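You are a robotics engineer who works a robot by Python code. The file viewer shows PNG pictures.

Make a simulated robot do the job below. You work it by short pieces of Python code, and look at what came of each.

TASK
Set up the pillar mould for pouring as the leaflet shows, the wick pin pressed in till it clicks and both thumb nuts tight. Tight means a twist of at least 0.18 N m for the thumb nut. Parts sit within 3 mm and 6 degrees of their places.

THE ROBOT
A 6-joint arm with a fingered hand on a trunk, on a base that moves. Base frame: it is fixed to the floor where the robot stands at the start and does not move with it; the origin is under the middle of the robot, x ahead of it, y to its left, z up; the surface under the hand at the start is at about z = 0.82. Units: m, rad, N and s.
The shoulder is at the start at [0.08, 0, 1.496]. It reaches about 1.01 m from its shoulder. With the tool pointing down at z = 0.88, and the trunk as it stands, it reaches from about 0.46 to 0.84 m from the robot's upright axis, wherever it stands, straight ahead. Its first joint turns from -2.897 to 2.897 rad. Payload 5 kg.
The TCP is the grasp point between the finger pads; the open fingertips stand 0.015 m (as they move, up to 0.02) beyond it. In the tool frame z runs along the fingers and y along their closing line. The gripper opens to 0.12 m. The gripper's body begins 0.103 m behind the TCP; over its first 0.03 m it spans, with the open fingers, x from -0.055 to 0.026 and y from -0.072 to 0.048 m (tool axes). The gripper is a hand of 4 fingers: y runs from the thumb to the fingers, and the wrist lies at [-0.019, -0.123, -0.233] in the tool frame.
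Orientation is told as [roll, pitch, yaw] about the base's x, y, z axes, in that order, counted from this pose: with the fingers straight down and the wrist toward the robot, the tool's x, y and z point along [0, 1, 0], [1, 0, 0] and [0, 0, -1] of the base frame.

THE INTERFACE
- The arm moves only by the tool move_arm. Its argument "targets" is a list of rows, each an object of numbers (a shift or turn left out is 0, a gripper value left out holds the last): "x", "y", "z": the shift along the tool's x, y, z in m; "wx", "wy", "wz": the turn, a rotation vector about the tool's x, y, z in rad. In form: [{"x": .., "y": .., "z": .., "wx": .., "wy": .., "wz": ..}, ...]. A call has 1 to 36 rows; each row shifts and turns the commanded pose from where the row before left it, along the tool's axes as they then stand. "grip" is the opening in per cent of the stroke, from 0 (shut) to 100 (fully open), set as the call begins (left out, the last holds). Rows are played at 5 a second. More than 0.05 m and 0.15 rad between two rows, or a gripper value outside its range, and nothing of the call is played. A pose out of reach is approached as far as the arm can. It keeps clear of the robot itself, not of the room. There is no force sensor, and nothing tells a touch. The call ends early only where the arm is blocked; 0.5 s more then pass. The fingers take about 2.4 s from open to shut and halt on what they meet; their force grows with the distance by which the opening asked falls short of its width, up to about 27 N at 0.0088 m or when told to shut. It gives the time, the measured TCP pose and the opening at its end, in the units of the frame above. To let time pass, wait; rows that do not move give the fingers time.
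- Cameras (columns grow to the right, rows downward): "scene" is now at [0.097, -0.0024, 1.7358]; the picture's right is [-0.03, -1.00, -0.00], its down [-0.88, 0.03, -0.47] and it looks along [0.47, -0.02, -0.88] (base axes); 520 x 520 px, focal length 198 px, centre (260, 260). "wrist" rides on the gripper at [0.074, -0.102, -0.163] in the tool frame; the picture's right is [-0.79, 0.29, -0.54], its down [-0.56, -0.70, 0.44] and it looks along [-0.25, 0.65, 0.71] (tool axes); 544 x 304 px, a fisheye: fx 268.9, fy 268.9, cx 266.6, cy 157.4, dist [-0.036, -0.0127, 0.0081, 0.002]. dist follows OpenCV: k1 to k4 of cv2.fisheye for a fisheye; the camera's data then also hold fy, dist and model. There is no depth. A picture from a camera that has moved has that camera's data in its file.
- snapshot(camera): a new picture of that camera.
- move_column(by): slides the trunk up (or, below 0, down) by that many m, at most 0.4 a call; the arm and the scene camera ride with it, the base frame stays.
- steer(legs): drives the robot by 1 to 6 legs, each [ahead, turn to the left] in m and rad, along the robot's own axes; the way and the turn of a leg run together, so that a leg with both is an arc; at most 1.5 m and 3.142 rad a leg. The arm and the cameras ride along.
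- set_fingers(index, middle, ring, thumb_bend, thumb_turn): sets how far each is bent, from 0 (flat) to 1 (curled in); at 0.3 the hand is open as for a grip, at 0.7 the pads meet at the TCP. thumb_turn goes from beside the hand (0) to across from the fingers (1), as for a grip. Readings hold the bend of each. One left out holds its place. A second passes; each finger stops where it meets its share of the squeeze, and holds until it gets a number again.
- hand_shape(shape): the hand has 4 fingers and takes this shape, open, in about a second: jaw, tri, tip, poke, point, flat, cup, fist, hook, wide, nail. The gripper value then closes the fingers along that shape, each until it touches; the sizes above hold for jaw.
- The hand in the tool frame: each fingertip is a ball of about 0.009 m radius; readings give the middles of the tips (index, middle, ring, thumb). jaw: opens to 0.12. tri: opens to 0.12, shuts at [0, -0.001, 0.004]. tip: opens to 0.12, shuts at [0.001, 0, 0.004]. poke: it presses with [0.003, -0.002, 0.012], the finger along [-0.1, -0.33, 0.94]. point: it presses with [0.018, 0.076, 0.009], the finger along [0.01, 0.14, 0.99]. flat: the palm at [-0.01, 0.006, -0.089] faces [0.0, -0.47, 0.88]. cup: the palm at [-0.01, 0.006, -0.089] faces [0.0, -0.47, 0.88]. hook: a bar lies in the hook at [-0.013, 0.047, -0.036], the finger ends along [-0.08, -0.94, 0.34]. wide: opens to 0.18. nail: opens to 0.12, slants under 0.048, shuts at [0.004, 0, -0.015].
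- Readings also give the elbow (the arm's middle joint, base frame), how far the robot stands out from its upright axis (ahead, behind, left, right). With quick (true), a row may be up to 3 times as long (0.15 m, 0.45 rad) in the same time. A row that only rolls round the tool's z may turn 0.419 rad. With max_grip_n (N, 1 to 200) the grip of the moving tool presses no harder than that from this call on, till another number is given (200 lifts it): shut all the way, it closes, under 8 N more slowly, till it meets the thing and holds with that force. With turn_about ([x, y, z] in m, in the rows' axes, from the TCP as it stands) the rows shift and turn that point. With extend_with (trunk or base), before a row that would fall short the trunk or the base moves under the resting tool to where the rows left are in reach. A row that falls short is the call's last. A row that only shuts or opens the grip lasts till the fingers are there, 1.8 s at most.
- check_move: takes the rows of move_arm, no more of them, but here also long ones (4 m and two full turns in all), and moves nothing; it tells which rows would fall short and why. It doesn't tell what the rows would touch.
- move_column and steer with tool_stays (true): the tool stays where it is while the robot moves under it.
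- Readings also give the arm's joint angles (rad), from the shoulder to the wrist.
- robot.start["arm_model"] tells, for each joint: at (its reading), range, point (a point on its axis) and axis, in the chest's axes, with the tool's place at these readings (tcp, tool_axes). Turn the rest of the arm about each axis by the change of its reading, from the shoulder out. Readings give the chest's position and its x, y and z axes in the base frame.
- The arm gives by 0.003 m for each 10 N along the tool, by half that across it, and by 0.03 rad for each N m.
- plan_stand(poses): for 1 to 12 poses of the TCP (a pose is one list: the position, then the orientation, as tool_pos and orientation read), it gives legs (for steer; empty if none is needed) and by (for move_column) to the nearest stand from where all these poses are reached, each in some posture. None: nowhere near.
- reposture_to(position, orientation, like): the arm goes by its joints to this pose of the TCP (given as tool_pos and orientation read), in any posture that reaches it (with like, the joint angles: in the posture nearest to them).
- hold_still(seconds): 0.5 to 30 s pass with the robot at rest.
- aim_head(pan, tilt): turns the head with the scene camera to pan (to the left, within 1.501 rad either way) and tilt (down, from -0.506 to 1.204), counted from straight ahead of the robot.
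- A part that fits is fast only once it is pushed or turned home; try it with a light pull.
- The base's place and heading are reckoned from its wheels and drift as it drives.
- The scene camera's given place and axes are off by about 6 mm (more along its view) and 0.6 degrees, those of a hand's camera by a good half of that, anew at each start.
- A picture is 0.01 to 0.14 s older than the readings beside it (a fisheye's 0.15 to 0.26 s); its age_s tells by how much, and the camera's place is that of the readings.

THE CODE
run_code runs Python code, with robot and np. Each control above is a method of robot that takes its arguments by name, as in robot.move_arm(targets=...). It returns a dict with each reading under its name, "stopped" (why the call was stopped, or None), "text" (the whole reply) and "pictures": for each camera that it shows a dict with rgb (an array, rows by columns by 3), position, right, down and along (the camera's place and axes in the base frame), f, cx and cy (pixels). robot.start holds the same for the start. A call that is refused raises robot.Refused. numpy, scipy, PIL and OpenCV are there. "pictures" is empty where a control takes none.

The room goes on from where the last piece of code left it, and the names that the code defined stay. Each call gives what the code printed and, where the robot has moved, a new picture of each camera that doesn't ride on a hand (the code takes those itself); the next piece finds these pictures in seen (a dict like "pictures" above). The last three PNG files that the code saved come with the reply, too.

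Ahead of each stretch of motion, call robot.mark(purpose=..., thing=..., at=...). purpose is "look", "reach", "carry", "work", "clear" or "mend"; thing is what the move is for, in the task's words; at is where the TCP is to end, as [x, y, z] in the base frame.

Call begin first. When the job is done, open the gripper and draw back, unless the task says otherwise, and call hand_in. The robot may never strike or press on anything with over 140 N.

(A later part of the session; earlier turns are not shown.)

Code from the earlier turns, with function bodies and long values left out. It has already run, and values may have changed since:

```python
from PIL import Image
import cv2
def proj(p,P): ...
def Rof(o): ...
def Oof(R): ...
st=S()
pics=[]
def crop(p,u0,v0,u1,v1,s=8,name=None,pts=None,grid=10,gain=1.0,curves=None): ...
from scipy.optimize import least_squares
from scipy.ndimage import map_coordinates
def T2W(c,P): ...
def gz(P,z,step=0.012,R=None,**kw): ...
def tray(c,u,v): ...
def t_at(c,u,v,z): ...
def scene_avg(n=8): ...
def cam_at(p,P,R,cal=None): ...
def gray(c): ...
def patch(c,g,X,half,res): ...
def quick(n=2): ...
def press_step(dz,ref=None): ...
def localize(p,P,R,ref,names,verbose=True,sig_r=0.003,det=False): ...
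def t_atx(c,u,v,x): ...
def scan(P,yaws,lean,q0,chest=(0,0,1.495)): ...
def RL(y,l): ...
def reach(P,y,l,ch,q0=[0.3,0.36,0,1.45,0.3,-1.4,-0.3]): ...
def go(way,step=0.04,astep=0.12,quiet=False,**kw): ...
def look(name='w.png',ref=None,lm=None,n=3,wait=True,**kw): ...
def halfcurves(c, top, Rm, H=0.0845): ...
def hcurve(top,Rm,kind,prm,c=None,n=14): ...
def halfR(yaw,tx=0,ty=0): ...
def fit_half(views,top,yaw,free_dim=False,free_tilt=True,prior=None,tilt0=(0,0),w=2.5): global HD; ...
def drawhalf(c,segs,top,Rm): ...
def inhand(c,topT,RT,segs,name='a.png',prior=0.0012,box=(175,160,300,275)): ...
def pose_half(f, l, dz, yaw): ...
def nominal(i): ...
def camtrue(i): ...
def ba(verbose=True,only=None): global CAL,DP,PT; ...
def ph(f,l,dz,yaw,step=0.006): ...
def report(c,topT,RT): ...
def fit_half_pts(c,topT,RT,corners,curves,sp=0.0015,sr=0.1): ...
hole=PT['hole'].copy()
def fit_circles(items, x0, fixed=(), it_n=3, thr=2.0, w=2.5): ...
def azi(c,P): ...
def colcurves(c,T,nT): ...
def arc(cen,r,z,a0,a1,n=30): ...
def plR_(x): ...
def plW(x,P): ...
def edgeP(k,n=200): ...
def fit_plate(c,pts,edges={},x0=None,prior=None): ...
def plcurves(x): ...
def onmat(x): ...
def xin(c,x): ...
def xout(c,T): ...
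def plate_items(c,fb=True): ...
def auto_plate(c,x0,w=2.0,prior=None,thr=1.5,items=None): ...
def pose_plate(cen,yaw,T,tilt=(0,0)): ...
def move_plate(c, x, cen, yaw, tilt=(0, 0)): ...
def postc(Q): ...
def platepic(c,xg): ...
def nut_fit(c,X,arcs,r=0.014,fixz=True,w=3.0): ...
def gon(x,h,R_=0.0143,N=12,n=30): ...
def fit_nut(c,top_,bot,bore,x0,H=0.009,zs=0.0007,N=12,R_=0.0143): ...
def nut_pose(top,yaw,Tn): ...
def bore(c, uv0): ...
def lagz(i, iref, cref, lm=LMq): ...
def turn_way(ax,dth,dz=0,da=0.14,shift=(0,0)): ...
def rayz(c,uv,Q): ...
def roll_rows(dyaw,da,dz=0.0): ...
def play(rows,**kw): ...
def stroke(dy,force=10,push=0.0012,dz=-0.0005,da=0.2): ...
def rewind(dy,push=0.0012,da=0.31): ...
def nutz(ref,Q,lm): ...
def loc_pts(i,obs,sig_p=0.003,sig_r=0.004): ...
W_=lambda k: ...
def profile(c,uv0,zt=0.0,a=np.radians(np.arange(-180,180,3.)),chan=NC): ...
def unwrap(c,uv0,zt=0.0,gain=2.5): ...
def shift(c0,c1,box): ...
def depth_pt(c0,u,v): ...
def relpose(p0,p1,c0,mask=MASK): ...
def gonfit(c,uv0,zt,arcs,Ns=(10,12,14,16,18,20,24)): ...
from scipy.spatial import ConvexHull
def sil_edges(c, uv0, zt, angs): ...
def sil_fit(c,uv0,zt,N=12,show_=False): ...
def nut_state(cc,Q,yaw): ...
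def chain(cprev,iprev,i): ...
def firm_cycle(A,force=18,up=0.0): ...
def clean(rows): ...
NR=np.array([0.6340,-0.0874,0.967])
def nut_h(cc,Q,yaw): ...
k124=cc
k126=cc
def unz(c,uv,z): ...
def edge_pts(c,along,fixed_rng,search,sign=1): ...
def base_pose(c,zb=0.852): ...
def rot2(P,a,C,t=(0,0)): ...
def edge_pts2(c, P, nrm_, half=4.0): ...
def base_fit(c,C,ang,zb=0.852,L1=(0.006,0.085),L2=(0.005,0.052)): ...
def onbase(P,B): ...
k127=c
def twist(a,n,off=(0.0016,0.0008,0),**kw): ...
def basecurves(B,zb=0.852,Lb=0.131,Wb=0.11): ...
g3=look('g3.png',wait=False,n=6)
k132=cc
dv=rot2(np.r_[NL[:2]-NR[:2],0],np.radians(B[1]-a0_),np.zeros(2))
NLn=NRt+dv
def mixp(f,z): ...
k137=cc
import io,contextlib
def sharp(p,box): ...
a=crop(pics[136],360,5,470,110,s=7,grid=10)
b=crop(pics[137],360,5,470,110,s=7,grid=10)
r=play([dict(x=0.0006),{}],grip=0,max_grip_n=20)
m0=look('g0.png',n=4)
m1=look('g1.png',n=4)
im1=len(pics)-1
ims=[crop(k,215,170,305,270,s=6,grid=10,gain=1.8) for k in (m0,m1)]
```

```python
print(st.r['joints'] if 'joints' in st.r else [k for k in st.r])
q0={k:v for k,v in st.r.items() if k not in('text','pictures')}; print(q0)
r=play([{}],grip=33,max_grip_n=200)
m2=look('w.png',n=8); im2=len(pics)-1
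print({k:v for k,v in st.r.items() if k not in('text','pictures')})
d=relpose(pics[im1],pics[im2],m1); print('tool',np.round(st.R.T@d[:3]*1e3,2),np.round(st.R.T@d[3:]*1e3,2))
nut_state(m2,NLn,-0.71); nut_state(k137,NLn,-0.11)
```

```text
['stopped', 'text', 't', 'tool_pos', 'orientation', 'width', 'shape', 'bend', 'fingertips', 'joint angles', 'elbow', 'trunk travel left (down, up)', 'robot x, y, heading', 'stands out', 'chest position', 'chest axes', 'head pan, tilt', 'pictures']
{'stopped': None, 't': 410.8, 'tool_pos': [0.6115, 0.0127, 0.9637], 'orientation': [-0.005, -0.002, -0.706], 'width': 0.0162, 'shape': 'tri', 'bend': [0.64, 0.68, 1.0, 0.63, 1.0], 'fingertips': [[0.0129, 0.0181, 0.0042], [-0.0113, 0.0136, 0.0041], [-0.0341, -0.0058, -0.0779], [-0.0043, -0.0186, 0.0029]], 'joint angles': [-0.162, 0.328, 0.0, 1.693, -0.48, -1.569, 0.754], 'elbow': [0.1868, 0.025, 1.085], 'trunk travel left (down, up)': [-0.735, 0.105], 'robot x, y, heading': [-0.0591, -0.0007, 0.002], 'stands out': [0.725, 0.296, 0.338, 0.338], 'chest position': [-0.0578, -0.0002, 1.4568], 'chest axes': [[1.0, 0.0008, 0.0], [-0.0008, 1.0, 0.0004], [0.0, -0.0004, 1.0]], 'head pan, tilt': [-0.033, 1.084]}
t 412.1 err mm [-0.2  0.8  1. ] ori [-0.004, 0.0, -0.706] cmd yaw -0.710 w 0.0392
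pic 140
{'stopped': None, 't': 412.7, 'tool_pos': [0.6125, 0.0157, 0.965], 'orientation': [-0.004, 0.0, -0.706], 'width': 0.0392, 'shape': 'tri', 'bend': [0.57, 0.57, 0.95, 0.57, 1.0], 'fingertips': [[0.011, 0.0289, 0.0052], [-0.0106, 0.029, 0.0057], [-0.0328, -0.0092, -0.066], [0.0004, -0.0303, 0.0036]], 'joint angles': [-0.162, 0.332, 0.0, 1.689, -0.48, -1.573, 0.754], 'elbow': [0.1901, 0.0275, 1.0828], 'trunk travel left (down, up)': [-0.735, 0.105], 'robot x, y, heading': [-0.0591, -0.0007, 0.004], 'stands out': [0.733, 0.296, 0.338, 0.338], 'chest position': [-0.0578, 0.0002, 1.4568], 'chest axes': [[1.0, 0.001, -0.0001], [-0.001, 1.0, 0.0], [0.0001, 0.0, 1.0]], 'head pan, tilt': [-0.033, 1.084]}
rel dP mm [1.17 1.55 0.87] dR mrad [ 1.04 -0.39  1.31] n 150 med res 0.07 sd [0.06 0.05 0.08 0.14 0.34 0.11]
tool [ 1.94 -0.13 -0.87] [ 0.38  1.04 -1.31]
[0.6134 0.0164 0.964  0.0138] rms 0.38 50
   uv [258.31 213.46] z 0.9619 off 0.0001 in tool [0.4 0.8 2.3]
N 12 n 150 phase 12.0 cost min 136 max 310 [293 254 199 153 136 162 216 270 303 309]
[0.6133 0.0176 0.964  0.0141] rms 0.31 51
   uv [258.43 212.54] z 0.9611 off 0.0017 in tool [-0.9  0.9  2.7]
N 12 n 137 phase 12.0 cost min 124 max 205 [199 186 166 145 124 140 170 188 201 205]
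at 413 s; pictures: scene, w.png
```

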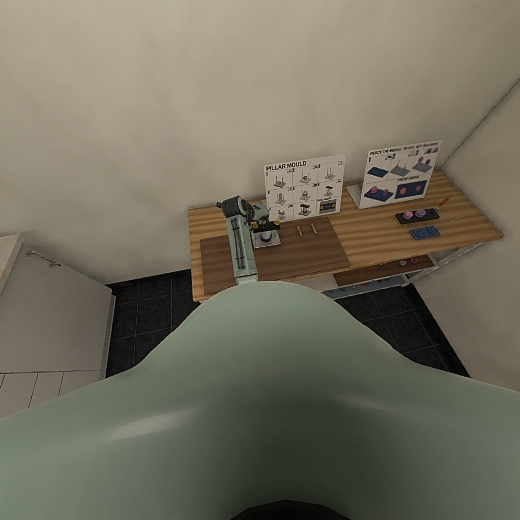

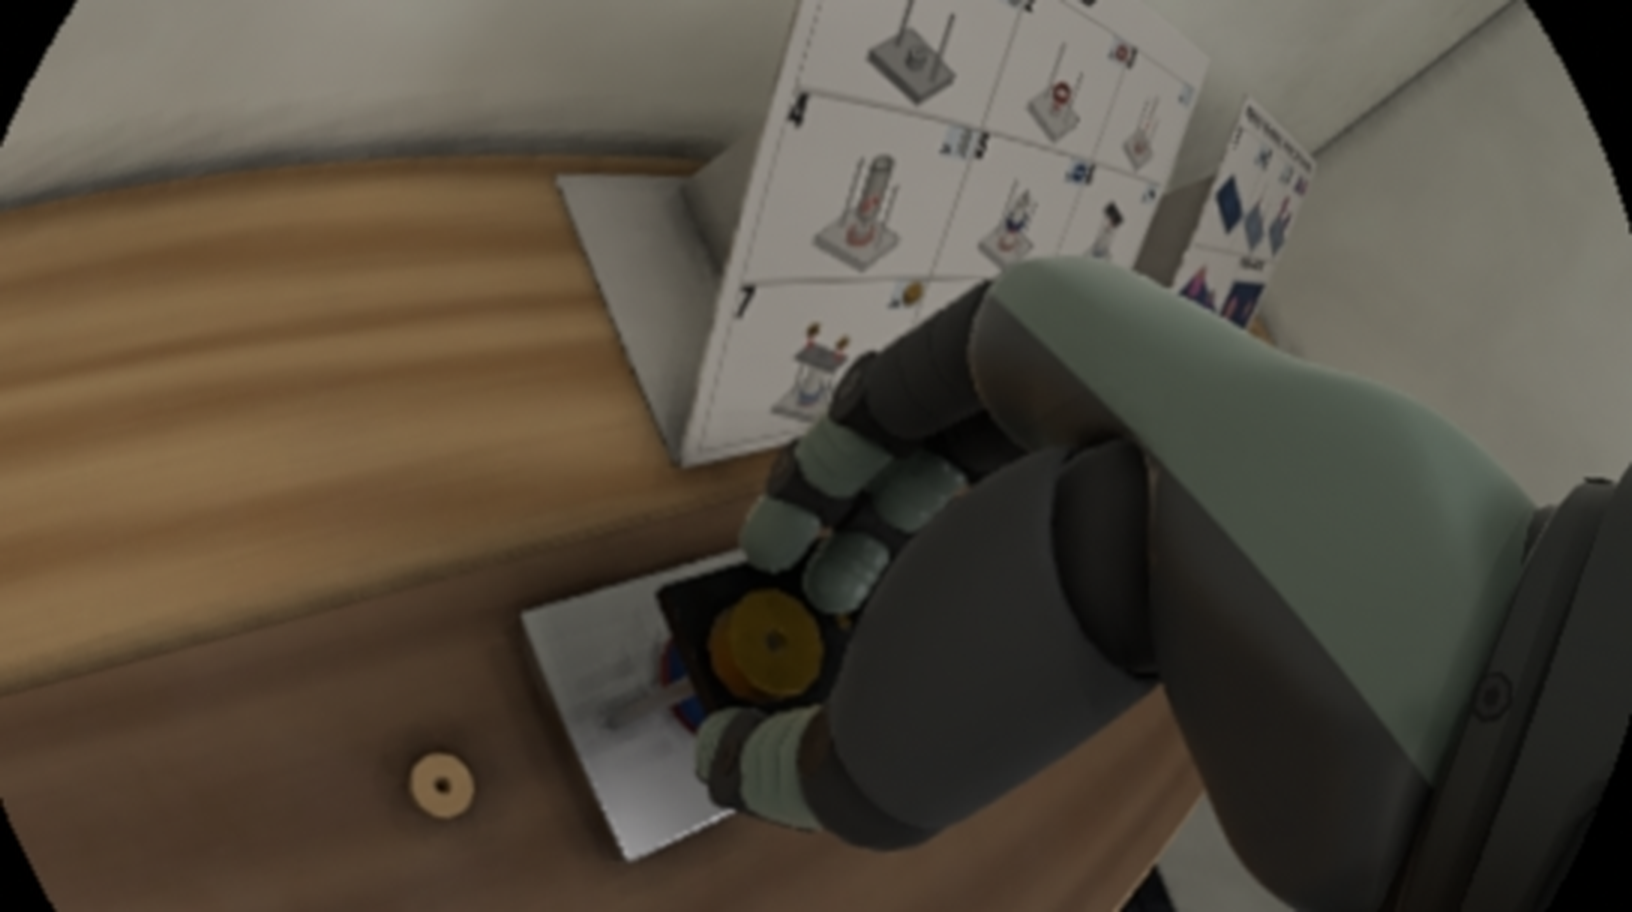

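```python
r=play([dict(x=0.0005),{}],grip=0,max_grip_n=200); print(r['fingertips'])
twist(0.785,7,off=(0.0,0.0008,0))
m3=look('g1.png',n=4); im3=len(pics)-1
try: print('thumb',shift(m1,m3,(245,228,272,250)))
except Exception as e: print(e)
r=play([{}],grip=33,max_grip_n=200)
m4=look('w.png',n=8); im4=len(pics)-1
d=relpose(pics[im3],pics[im4],m3); print('tool',np.round(st.R.T@d[:3]*1e3,2),np.round(st.R.T@d[3:]*1e3,2))
nut_state(m4,NLn,-1.5)
ims=[crop(k,215,170,305,270,s=6,grid=10,gain=1.8) for k in (m2,m3,m4)]
Image.fromarray(np.hstack(ims)).save('a.png')
```

```text
t 414.2 err mm [-0.6  1.2  1.1] ori [-0.003, 0.0, -0.702] cmd yaw -0.710 w 0.0184
[[0.0121, 0.017, 0.0051], [-0.0121, 0.0167, 0.0049], [-0.033, -0.0087, -0.0698], [-0.0001, -0.0194, 0.0028]]
t 416.1 stopped None err mm [-2.  -0.4  0.2] ori [-0.008, -0.004, -1.485] cmd yaw -1.495 w 0.0157 [[0.0112, 0.0176, 0.0045], [-0.0123, 0.0138, 0.0045], [-0.0336, -0.0053, -0.0784], [-0.0054, -0.0191, 0.002]]
pic 141
thumb [-0.26 -1.22  0.98]
t 418.3 err mm [-0.   0.8 -0.7] ori [-0.005, 0.004, -1.488] cmd yaw -1.495 w 0.0413
pic 142
rel dP mm [2.4  0.28 0.63] dR mrad [ 2.09 -1.68 -0.49] n 142 med res 0.09 sd [0.06 0.07 0.11 0.22 0.3  0.12]
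tool [ 2.41 -0.1  -0.63] [1.95 1.83 0.49]
[0.6138 0.0139 0.964  0.0124] rms 0.36 21
   uv [260.74 211.85] z 0.9652 off 0.0006 in tool [-0.1  0.9 -1. ]
N 12 n 24 phase 9.0 cost min 44 max 68 [56 52 48 44 47 55 64 56 58 58]
at 419 s; pictures: scene, g1.png, w.png, a.png
```

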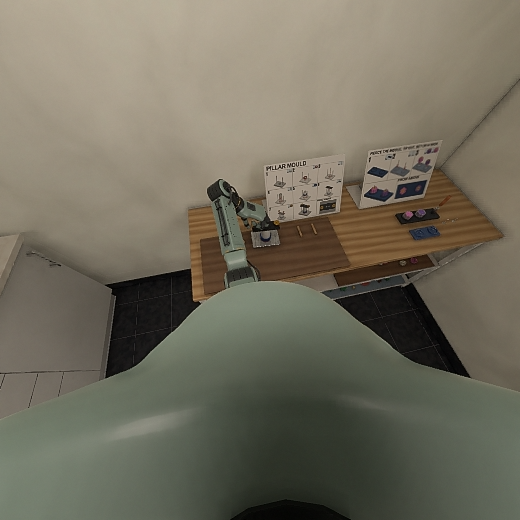

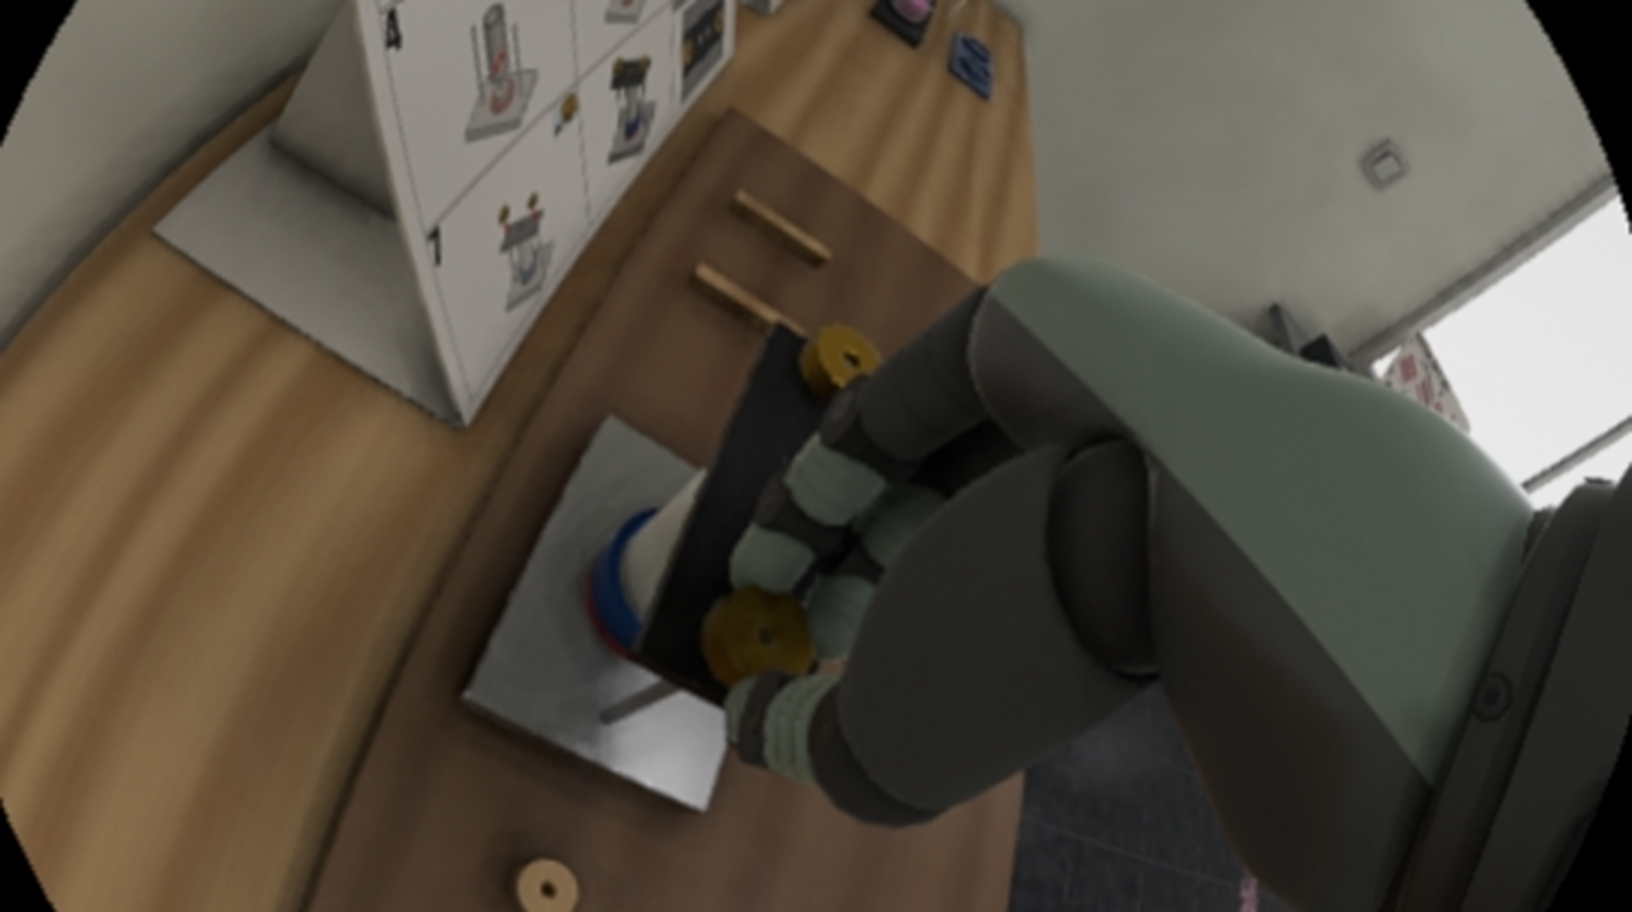

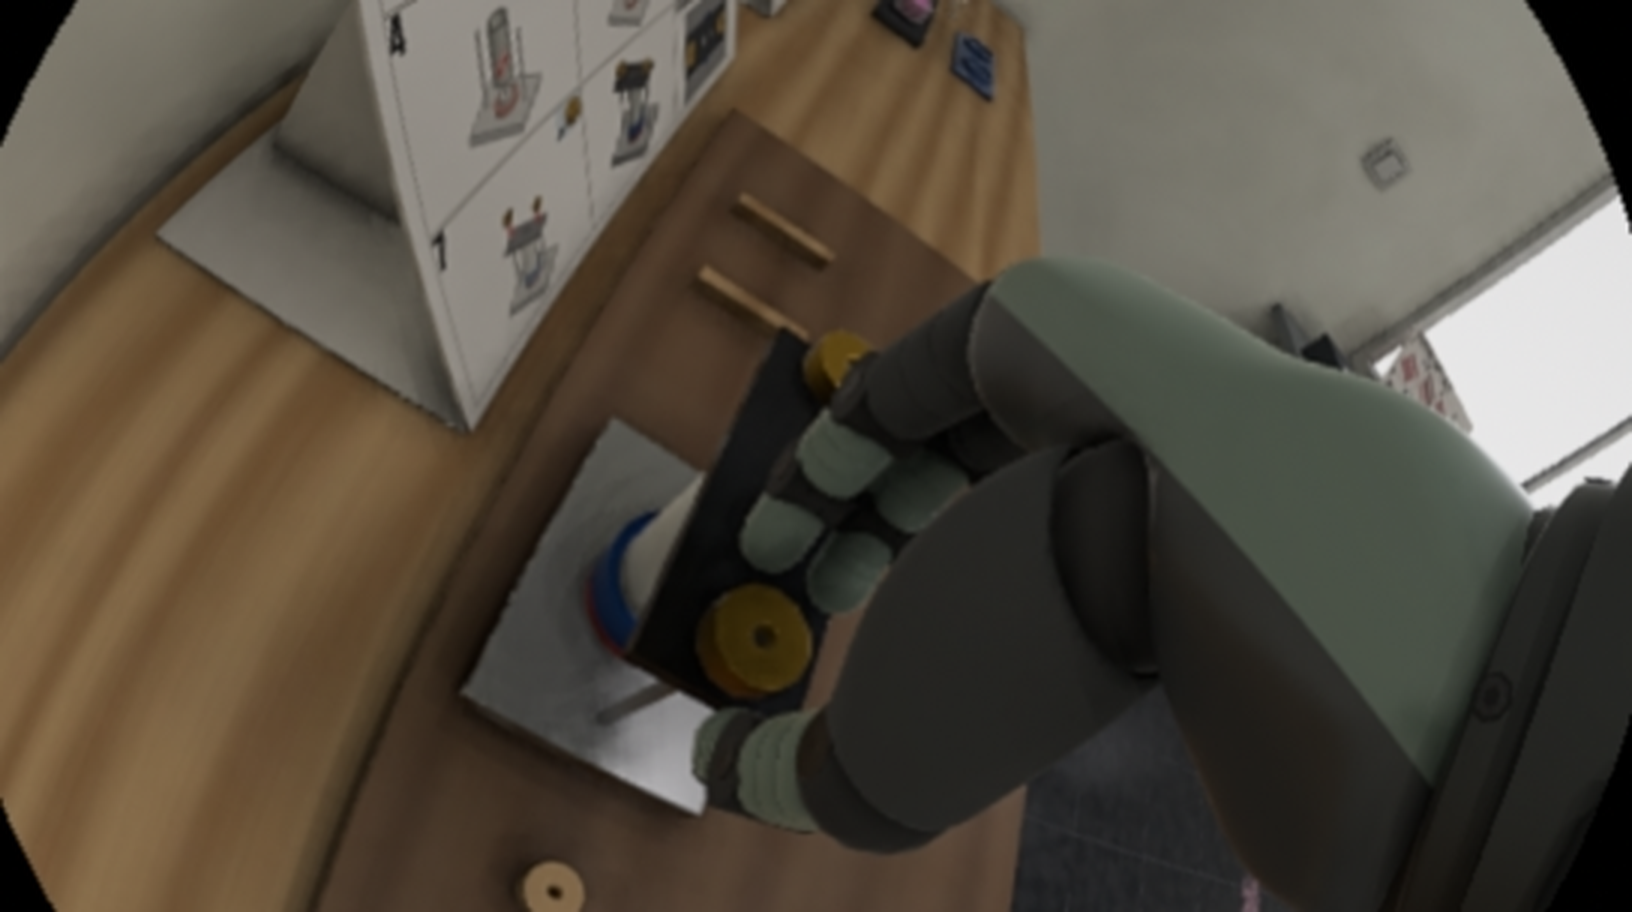

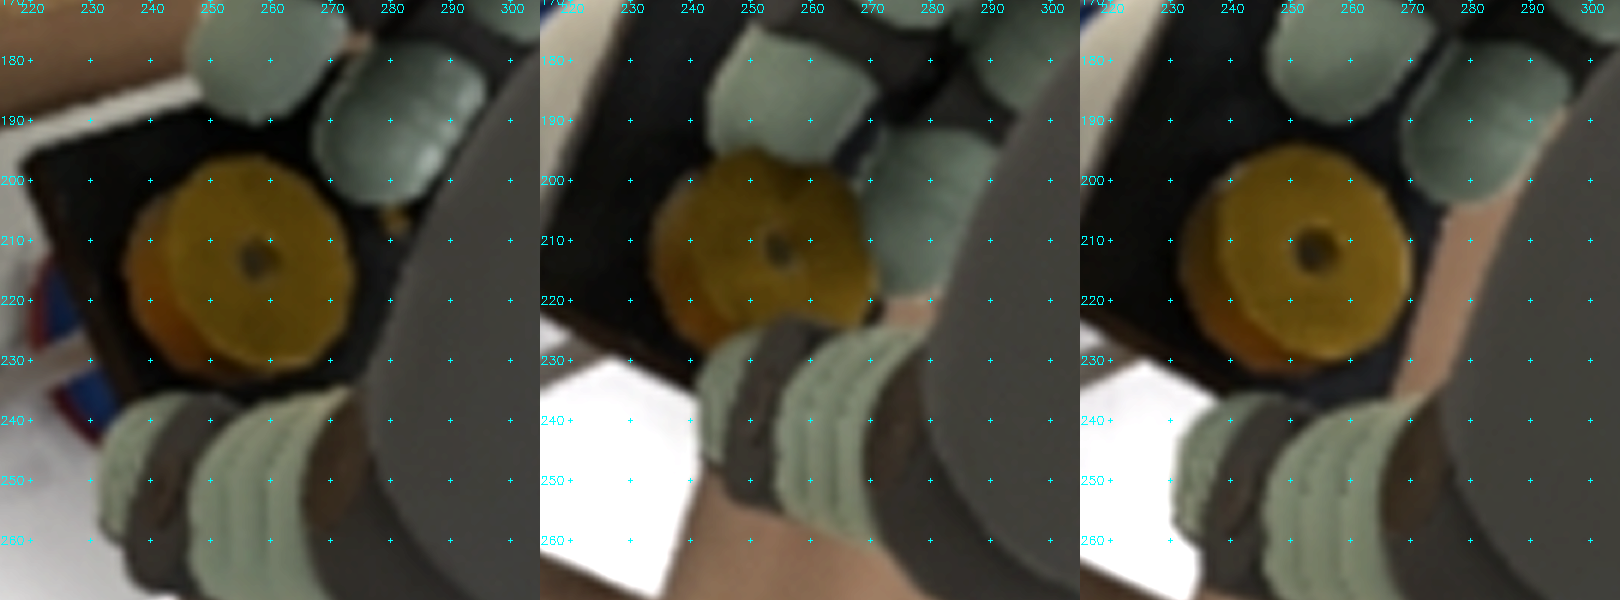

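```python
def plate_ang(c,P0,P1,nrm_):
    pass
Q=np.r_[unz(m4,(254.2,211.8),0.9621),0.9621]; print(Q)
nut_state(m4,Q,-1.5)
# base outline in both views
def base_full(c,x0,edges,zb=0.852,Lb=0.133,Wb=0.1):
    x=np.array(x0,float)
    for it,half in enumerate((6,3,2.5)):
        a=np.radians(x[2]); f_=np.array([np.cos(a),np.sin(a),0]); l_=np.array([-np.sin(a),np.cos(a),0]); C3=np.r_[x[:2],zb]; obs=[]
        for kind,s0,s1 in edges:
            ss=np.linspace(s0,s1,20)
            if kind=='back': P=[C3-l_*s for s in ss]; n_=f_
            if kind=='left': P=[C3-f_*s for s in ss]; n_=l_
            obs.append((kind,np.array([unz(c,q,zb) for q in edge_pts2(c,P,n_,half)])))
        def res(x):
            a=np.radians(x[2]); return np.concatenate([(P-x[:2])@([np.cos(a),np.sin(a)] if k=='back' else [-np.sin(a),np.cos(a)]) for k,P in obs])*1e3
        s=least_squares(res,x,x_scale=[1e-3,1e-3,1],loss='soft_l1',f_scale=0.2); x=s.x
    print('back-left corner',np.round(x,4),'rms %.2f'%np.sqrt(np.mean(s.fun**2))); return x
for c_,uv in ((k137,(197.5,196.5)),(m2,(174,204)),(m3,(154.5,232)),(m4,(153.5,230.5))):
    C=unz(c_,uv,0.852); base_full(c_,[*C,7.5],[('back',0.005,0.05 if c_ in (m2,) else (0.03 if c_ is k137 else 0.12)),('left',0.005,0.09)]) if False else None
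    L=0.03 if c_ is k137 else (0.06 if c_ is m2 else 0.12)
    base_full(c_,[*C,7.5],[('back',0.005,L),('left',0.005,0.09)])
```

```text
[0.61786865 0.01605718 0.9621    ]
[0.6179 0.016  0.9621 0.0141] rms 0.32 50
   uv [254.26 211.72] z 0.9622 off 0.0000 in tool [4.1 0.1 2. ]
N 12 n 124 phase 9.0 cost min 114 max 284 [221 179 137 114 132 184 238 278 277 255]
back-left corner [0.6588 0.0433 8.7555] rms 0.10
back-left corner [0.6591 0.0431 9.2913] rms 0.10
back-left corner [0.6659 0.0417 8.5548] rms 0.23
back-left corner [0.667  0.0414 6.995 ] rms 0.20
at 419 s; pictures: none, as the robot has not moved
```

```python
NL3=Q.copy(); NR3=np.r_[NL3[:2]-rot2(dv,np.radians(7.0-8.84),np.zeros(2))[:2],0.9631]; print(NR3,proj(m4,NR3))
off=np.array([0.0003,0.0008,0]); YR=-0.72
tgt=np.r_[NR3[:2],0.9642]-Rof([0,0,YR])@off; p0=st.p.copy()
robot.mark(purpose='reach',thing='thumb nut',at=[float(v) for v in np.round(tgt,4)])
way=[(mixp(0,0.986),Rof([0,0,-1.35]),0.012),(mixp(0.12,0.995),Rof([0,0,-1.25])),(mixp(0.5,0.998),Rof([0,0,-1.1])),(mixp(0.9,0.995),Rof([0,0,-0.95])),(mixp(1,0.986),Rof([0,0,-0.87])),(tgt,Rof([0,0,YR]),0.008)]
r=go(way,step=0.021,astep=0.146,grip=33)
n0=look('w.png',n=8); in0=len(pics)-1
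nut_state(n0,NR3,YR)
crop(n0,190,160,330,290,s=7,name='b.png',grid=0,gain=1.5)
```

```text
[ 0.63102297 -0.08707097  0.9631    ] [283.87374913 121.40799573]
t 421.4 pos [0.6311, -0.088, 0.9638] ori [-0.004, 0.007, -0.719] w 0.0413 stop None 
  q [0.044, 0.365, 0.0, 1.637, -0.387, -1.487, 0.607] bend [0.57, 0.57, 0.95, 0.56, 1.0] chest [-0.0581, -0.0001, 1.4569]
  err mm [ 0.9 -1.2 -0.4] ang [0.002 0.008 0.001]
pic 143
[ 0.6301 -0.0857  0.9631  0.0135] rms 0.48 51
   uv [258.14 214.69] z 0.9609 off 0.0006 in tool [0.3 0.8 3.3]
N 12 n 31 phase 16.5 cost min 21 max 53 [48 51 49 34 22 21 23 29 36 42]
at 422 s; pictures: scene, w.png, b.png
```

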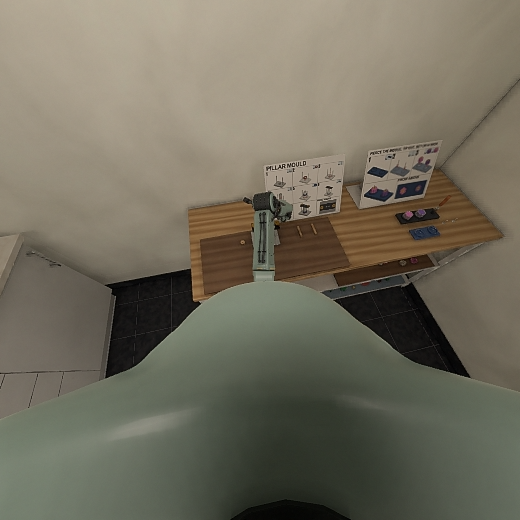

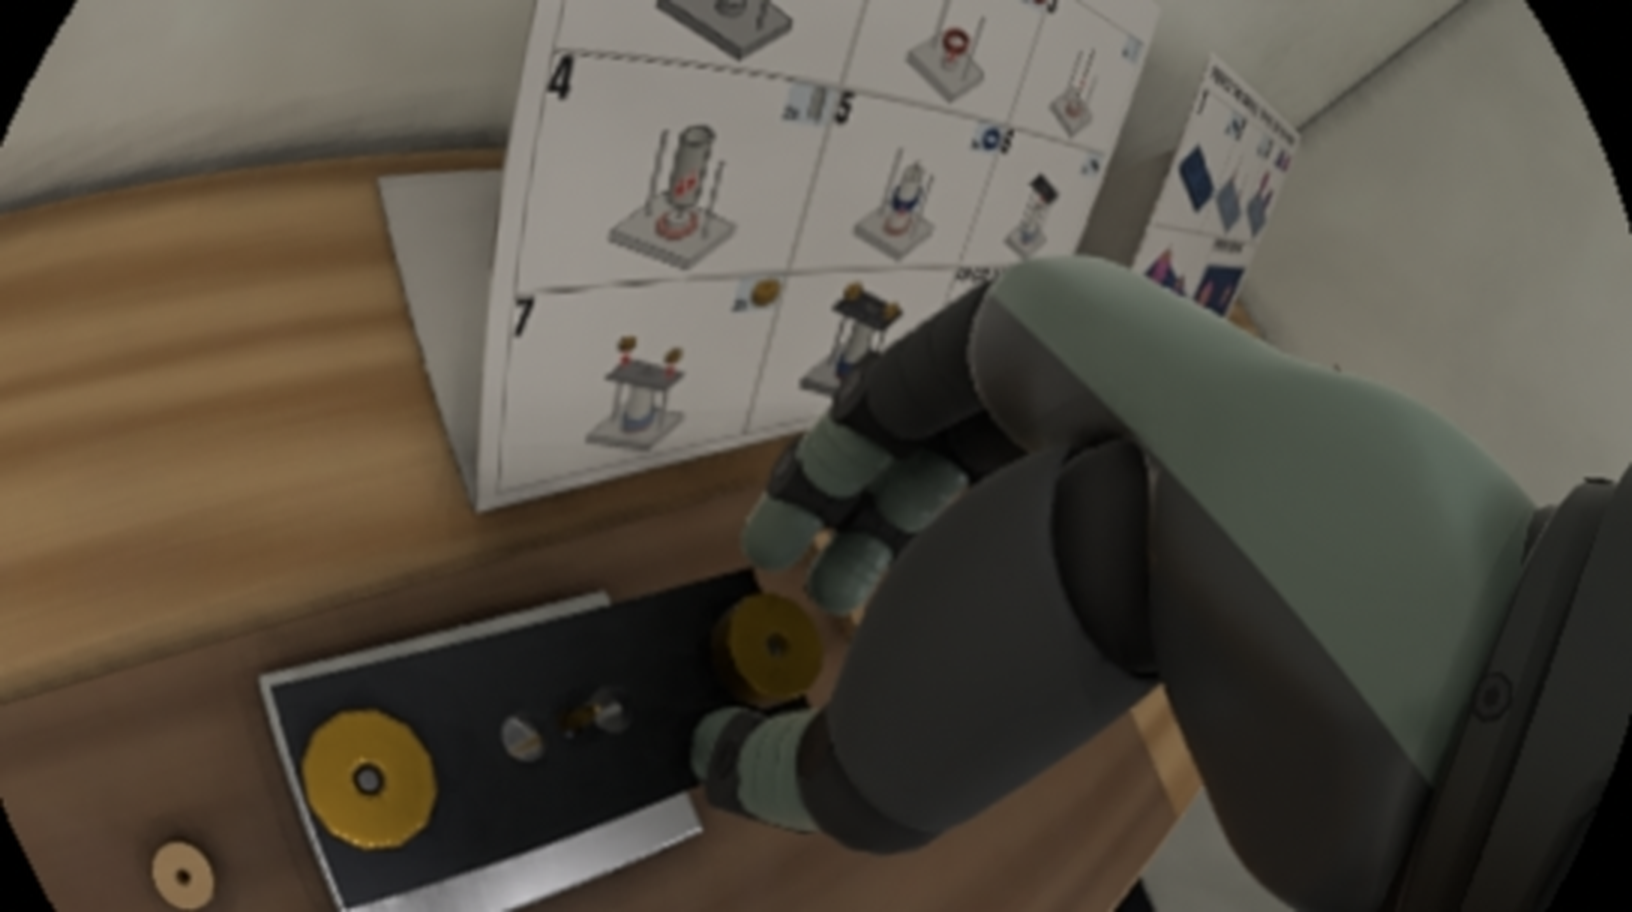

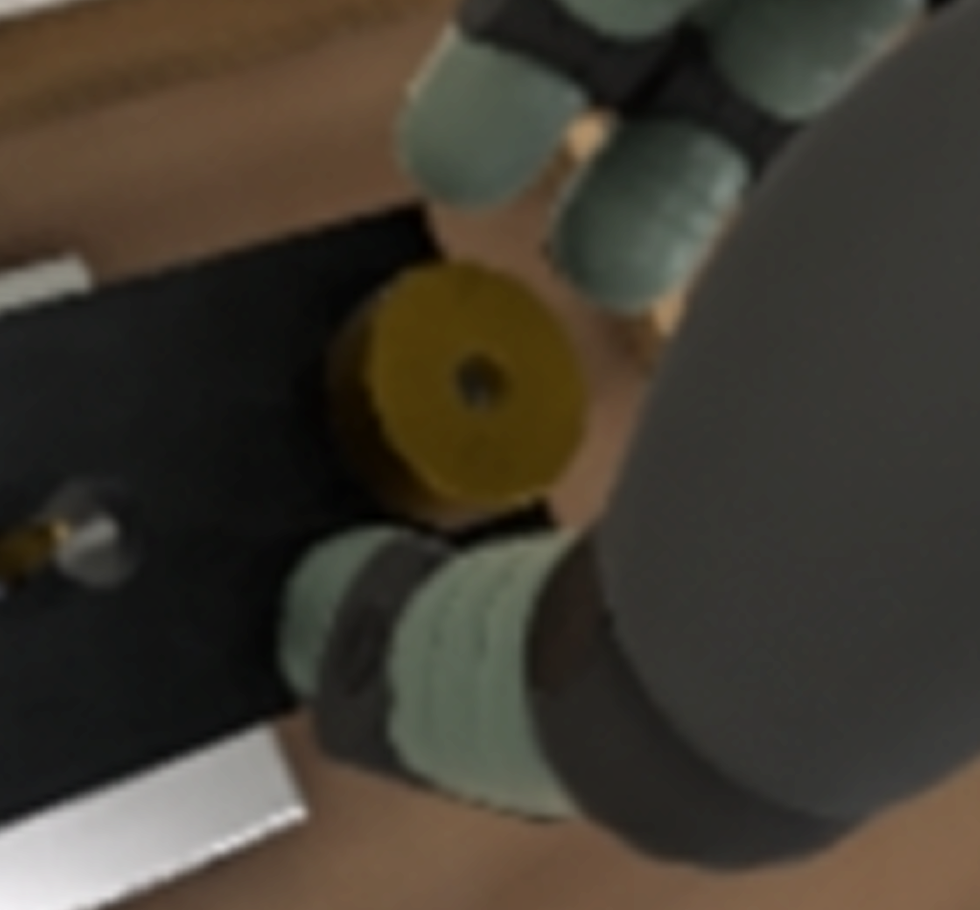

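```python
robot.mark(purpose='work',thing='thumb nut',at=[float(v) for v in np.round(st.p,4)])
r=play([{}],grip=0,max_grip_n=200); print(r['fingertips'])
twist(0.785,7,off=(0.0006,0.0003,0))
n1=look('g1.png',n=4); in1=len(pics)-1
try: print('thumb vs earlier loaded',shift(g3,n1,(245,228,272,250)))
except Exception as e: print(e)
r=play([{}],grip=33,max_grip_n=200)
n2=look('w.png',n=8); in2=len(pics)-1
d=relpose(pics[in1],pics[in2],n1); print('tool',np.round(st.R.T@d[:3]*1e3,2),np.round(st.R.T@d[3:]*1e3,2))
ims=[crop(k,215,170,305,270,s=6,grid=10,gain=1.8) for k in (k132,n1,n2)]
Image.fromarray(np.hstack(ims)).save('a.png')
```

```text
t 423.2 err mm [-0.  -0.4 -0.3] ori [0.0, 0.004, -0.715] cmd yaw -0.720 w 0.0164
[[0.0109, 0.0161, 0.0055], [-0.0121, 0.0152, 0.0052], [-0.0328, -0.0077, -0.0648], [-0.0004, -0.0208, 0.0032]]
t 425.2 stopped None err mm [-1.8 -6.9  2.9] ori [-0.002, -0.008, -1.508] cmd yaw -1.505 w 0.0 [[0.0088, 0.0088, 0.0058], [-0.0097, 0.0049, 0.005], [-0.0331, -0.006, -0.078], [-0.0064, -0.0006, -0.003]]
pic 144
thumb vs earlier loaded [-5.57  5.44  0.8 ]
t 426.8 err mm [ 1.2  0.6 -1.3] ori [-0.004, -0.001, -1.499] cmd yaw -1.505 w 0.0393
pic 145
rel dP mm [ 1.12  5.58 -0.22] dR mrad [ 5.21 -0.6   7.46] n 209 med res 0.09 sd [0.04 0.04 0.07 0.15 0.3  0.12]
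tool [ 1.49 -5.49  0.22] [ 5.16  0.94 -7.46]
at 427 s; pictures: scene, g1.png, w.png, a.png
```

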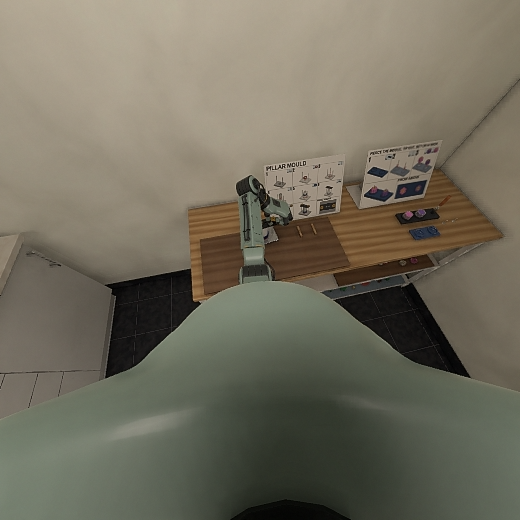

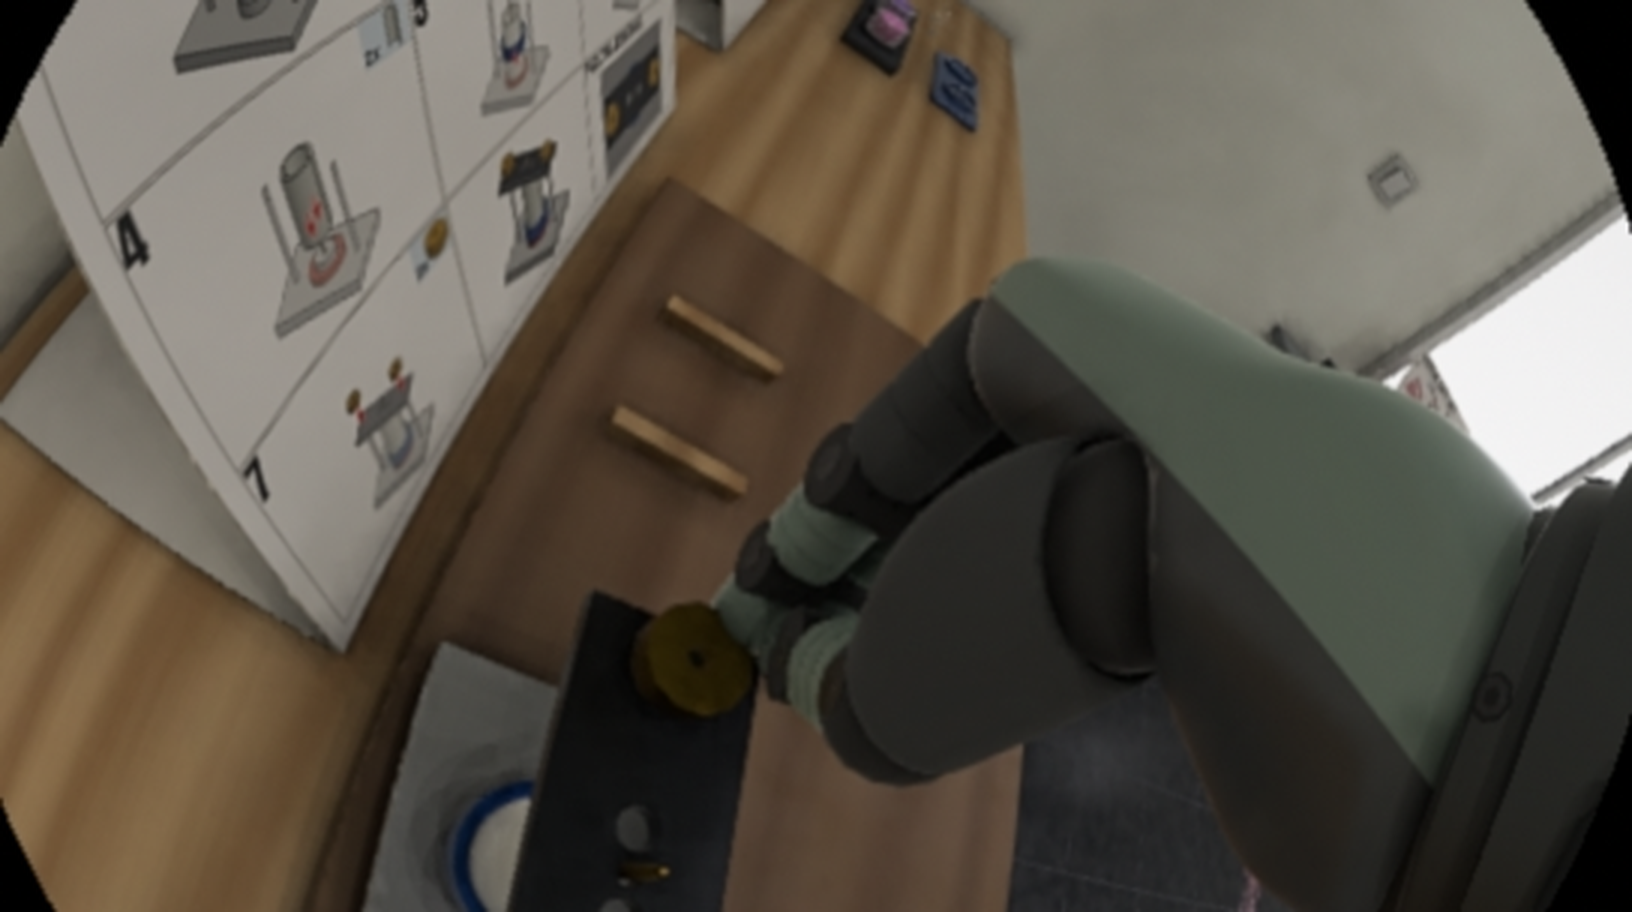

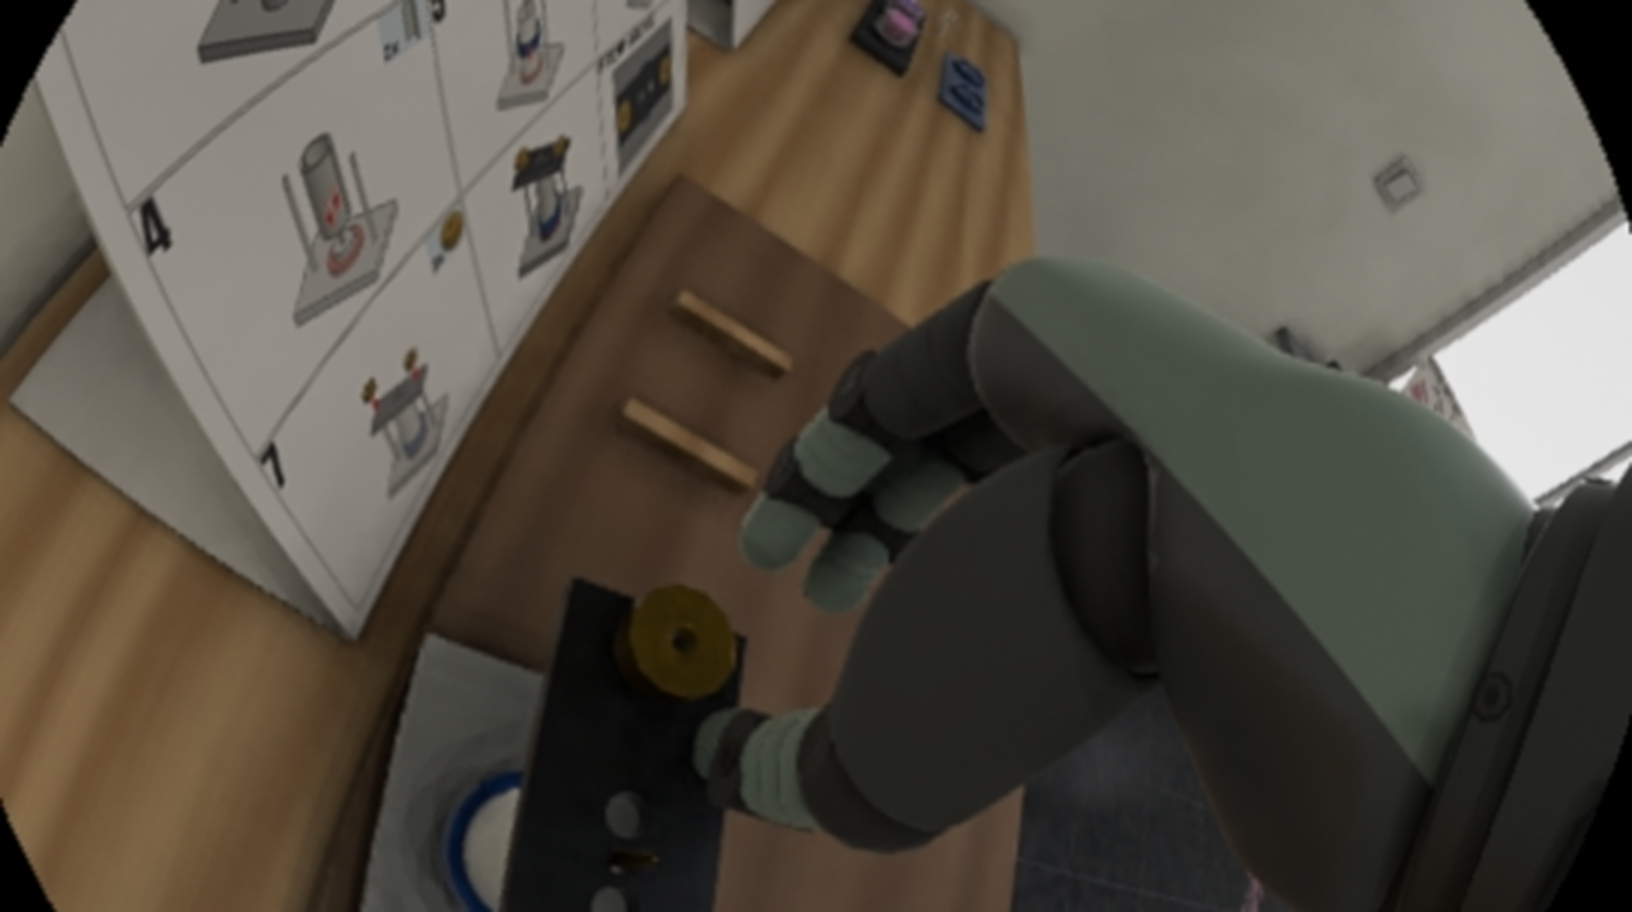

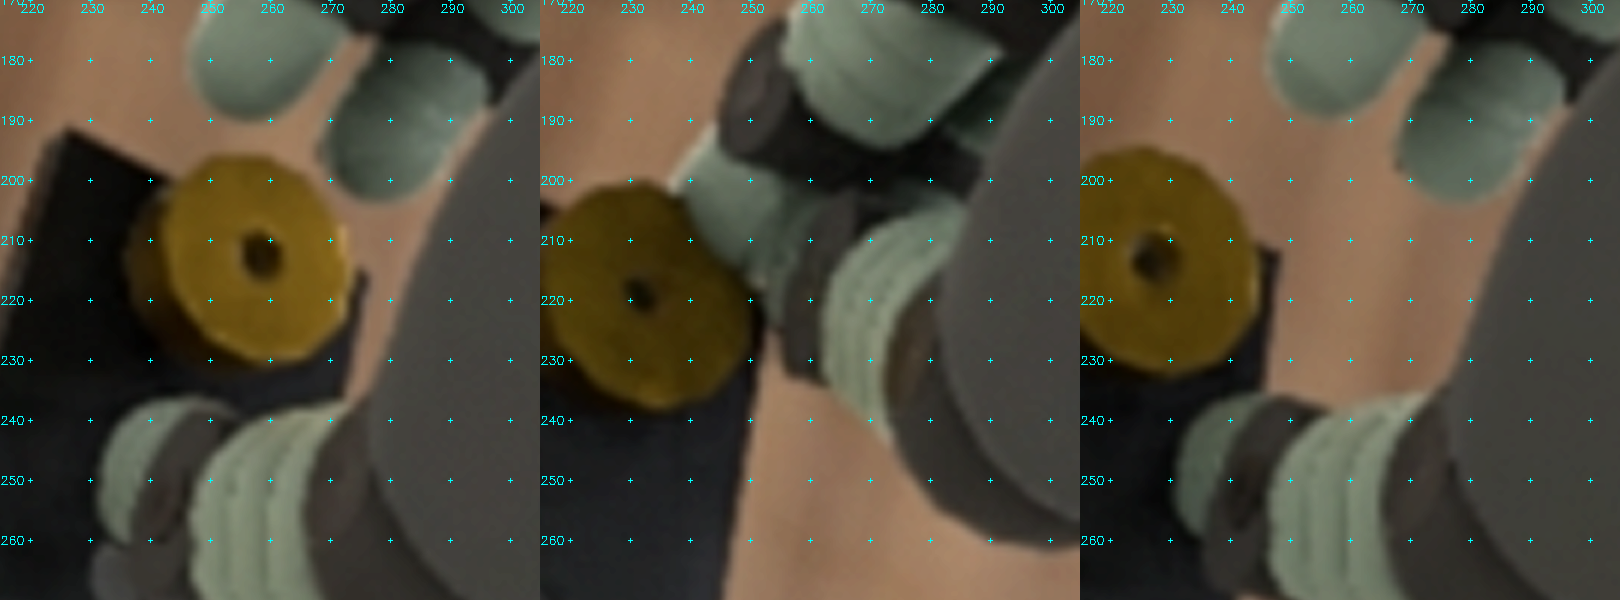

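```python
for c_,uv in ((n1,(147.5,214.5)),(n2,(142.5,211))):
    C=unz(c_,uv,0.852); 
    B2=base_fit(c_,C,16.0,L1=(0.006,0.08),L2=(0.004,0.035)); B2=base_fit(c_,*B2,L1=(0.006,0.08),L2=(0.004,0.035))
NR4=onbase(NR,B2); print('post',NR4,'centre',onbase(hole,B2),'was',hole)
def sil_edges2(c,uv0,zt):
    rgb=c['rgb'].astype(float); Y=rgb[...,0]*0.6+rgb[...,1]*0.4; Bl=rgb[...,2]; C=t_at(c,*uv0,zt)
    a=np.linspace(0,2*np.pi,73); ring=lambda h:proj(c,T2W(c,C+np.stack([0.014*np.cos(a),0.014*np.sin(a),0*a+h],1)))
    Pn=np.vstack([ring(0.0005),ring(0.0095)]); H=Pn[ConvexHull(Pn).vertices]; H=np.vstack([H,H[:1]]); m=H[:-1].mean(0)
    L=np.r_[0,np.cumsum(np.linalg.norm(np.diff(H,axis=0),axis=1))]; s=np.arange(0,L[-1],0.7); Q=np.stack([np.interp(s,L,H[:,0]),np.interp(s,L,H[:,1])],1)
    t=np.roll(Q,-2,0)-np.roll(Q,2,0); t/=np.linalg.norm(t,axis=1)[:,None]; n=np.stack([t[:,1],-t[:,0]],1); n*=np.sign(((Q-m)*n).sum(1))[:,None]
    out=[]; d=np.arange(-3,3.01,0.05)
    for q,nn in zip(Q,n):
        co=[(q[1]+d*nn[1]),(q[0]+d*nn[0])]; v=map_coordinates(Y,co,order=3); vi,vo=v[:16].mean(),v[-16:].mean()
        if not(vi-vo>14 and vo<30):
            v=-map_coordinates(Bl,co,order=3); vi,vo=v[:16].mean(),v[-16:].mean()
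            if vi-vo<28: continue
        k=np.where(v<(vi+vo)/2)[0]; k=k[k>16]
        if len(k): k=k[0]; out.append(q+nn*(d[k-1]+0.05*(v[k-1]-(vi+vo)/2)/(v[k-1]-v[k])))
    return np.array(out),C
_se=sil_edges; sil_edges=lambda c,uv0,zt,a:sil_edges2(c,uv0,zt)
ims=[]
for nm,c_,uv in (('124',k124,(259.07,214.35)),('126',k126,(264,213)),('127',k127,(258.4,213.1)),('132',k132,(258.4,213.0)),('n0',n0,(258.14,214.69)),('n2',n2,(227.3,213))):
    print(nm,end=' '); E=sil_fit(c_,np.array(uv),0.001)
    u0,v0=int(uv[0])-27,int(uv[1])-25; ims.append(crop(c_,u0,v0,u0+50,v0+50,s=10,grid=0,gain=2.2,pts=list(E[::2])))
Image.fromarray(np.vstack([np.hstack(ims[:3]),np.hstack(ims[3:])])).save('a.png')
```

```text
corner [ 0.70101 -0.07225] ang 15.20 rms 0.18
corner [ 0.701   -0.07227] ang 15.17 rms 0.18
corner [ 0.70655 -0.07128] ang 17.89 rms 0.16
corner [ 0.70654 -0.07128] ang 17.89 rms 0.16
post [ 0.65193198 -0.07192106  0.967     ] centre [ 0.63580801 -0.0234608   0.86403931] was [ 0.62341533 -0.03743658  0.86403931]
124 N 12 n 140 phase 1.5 cost min 450 max 551 [452 453 477 505 529 547 550 535 511 480]
126 N 12 n 120 phase 21.0 cost min 259 max 389 [353 388 387 372 348 315 281 259 270 306]
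127 N 12 n 86 phase 10.5 cost min 147 max 183 [179 171 158 149 148 163 183 179 176 177]
132 N 12 n 114 phase 21.0 cost min 188 max 250 [232 243 250 247 233 211 193 188 201 218]
n0 N 12 n 94 phase 16.5 cost min 133 max 201 [199 198 178 155 138 134 139 161 172 188]
n2 N 12 n 111 phase 4.5 cost min 166 max 306 [205 171 169 191 226 269 296 306 294 257]
at 427 s; pictures: a.png
```

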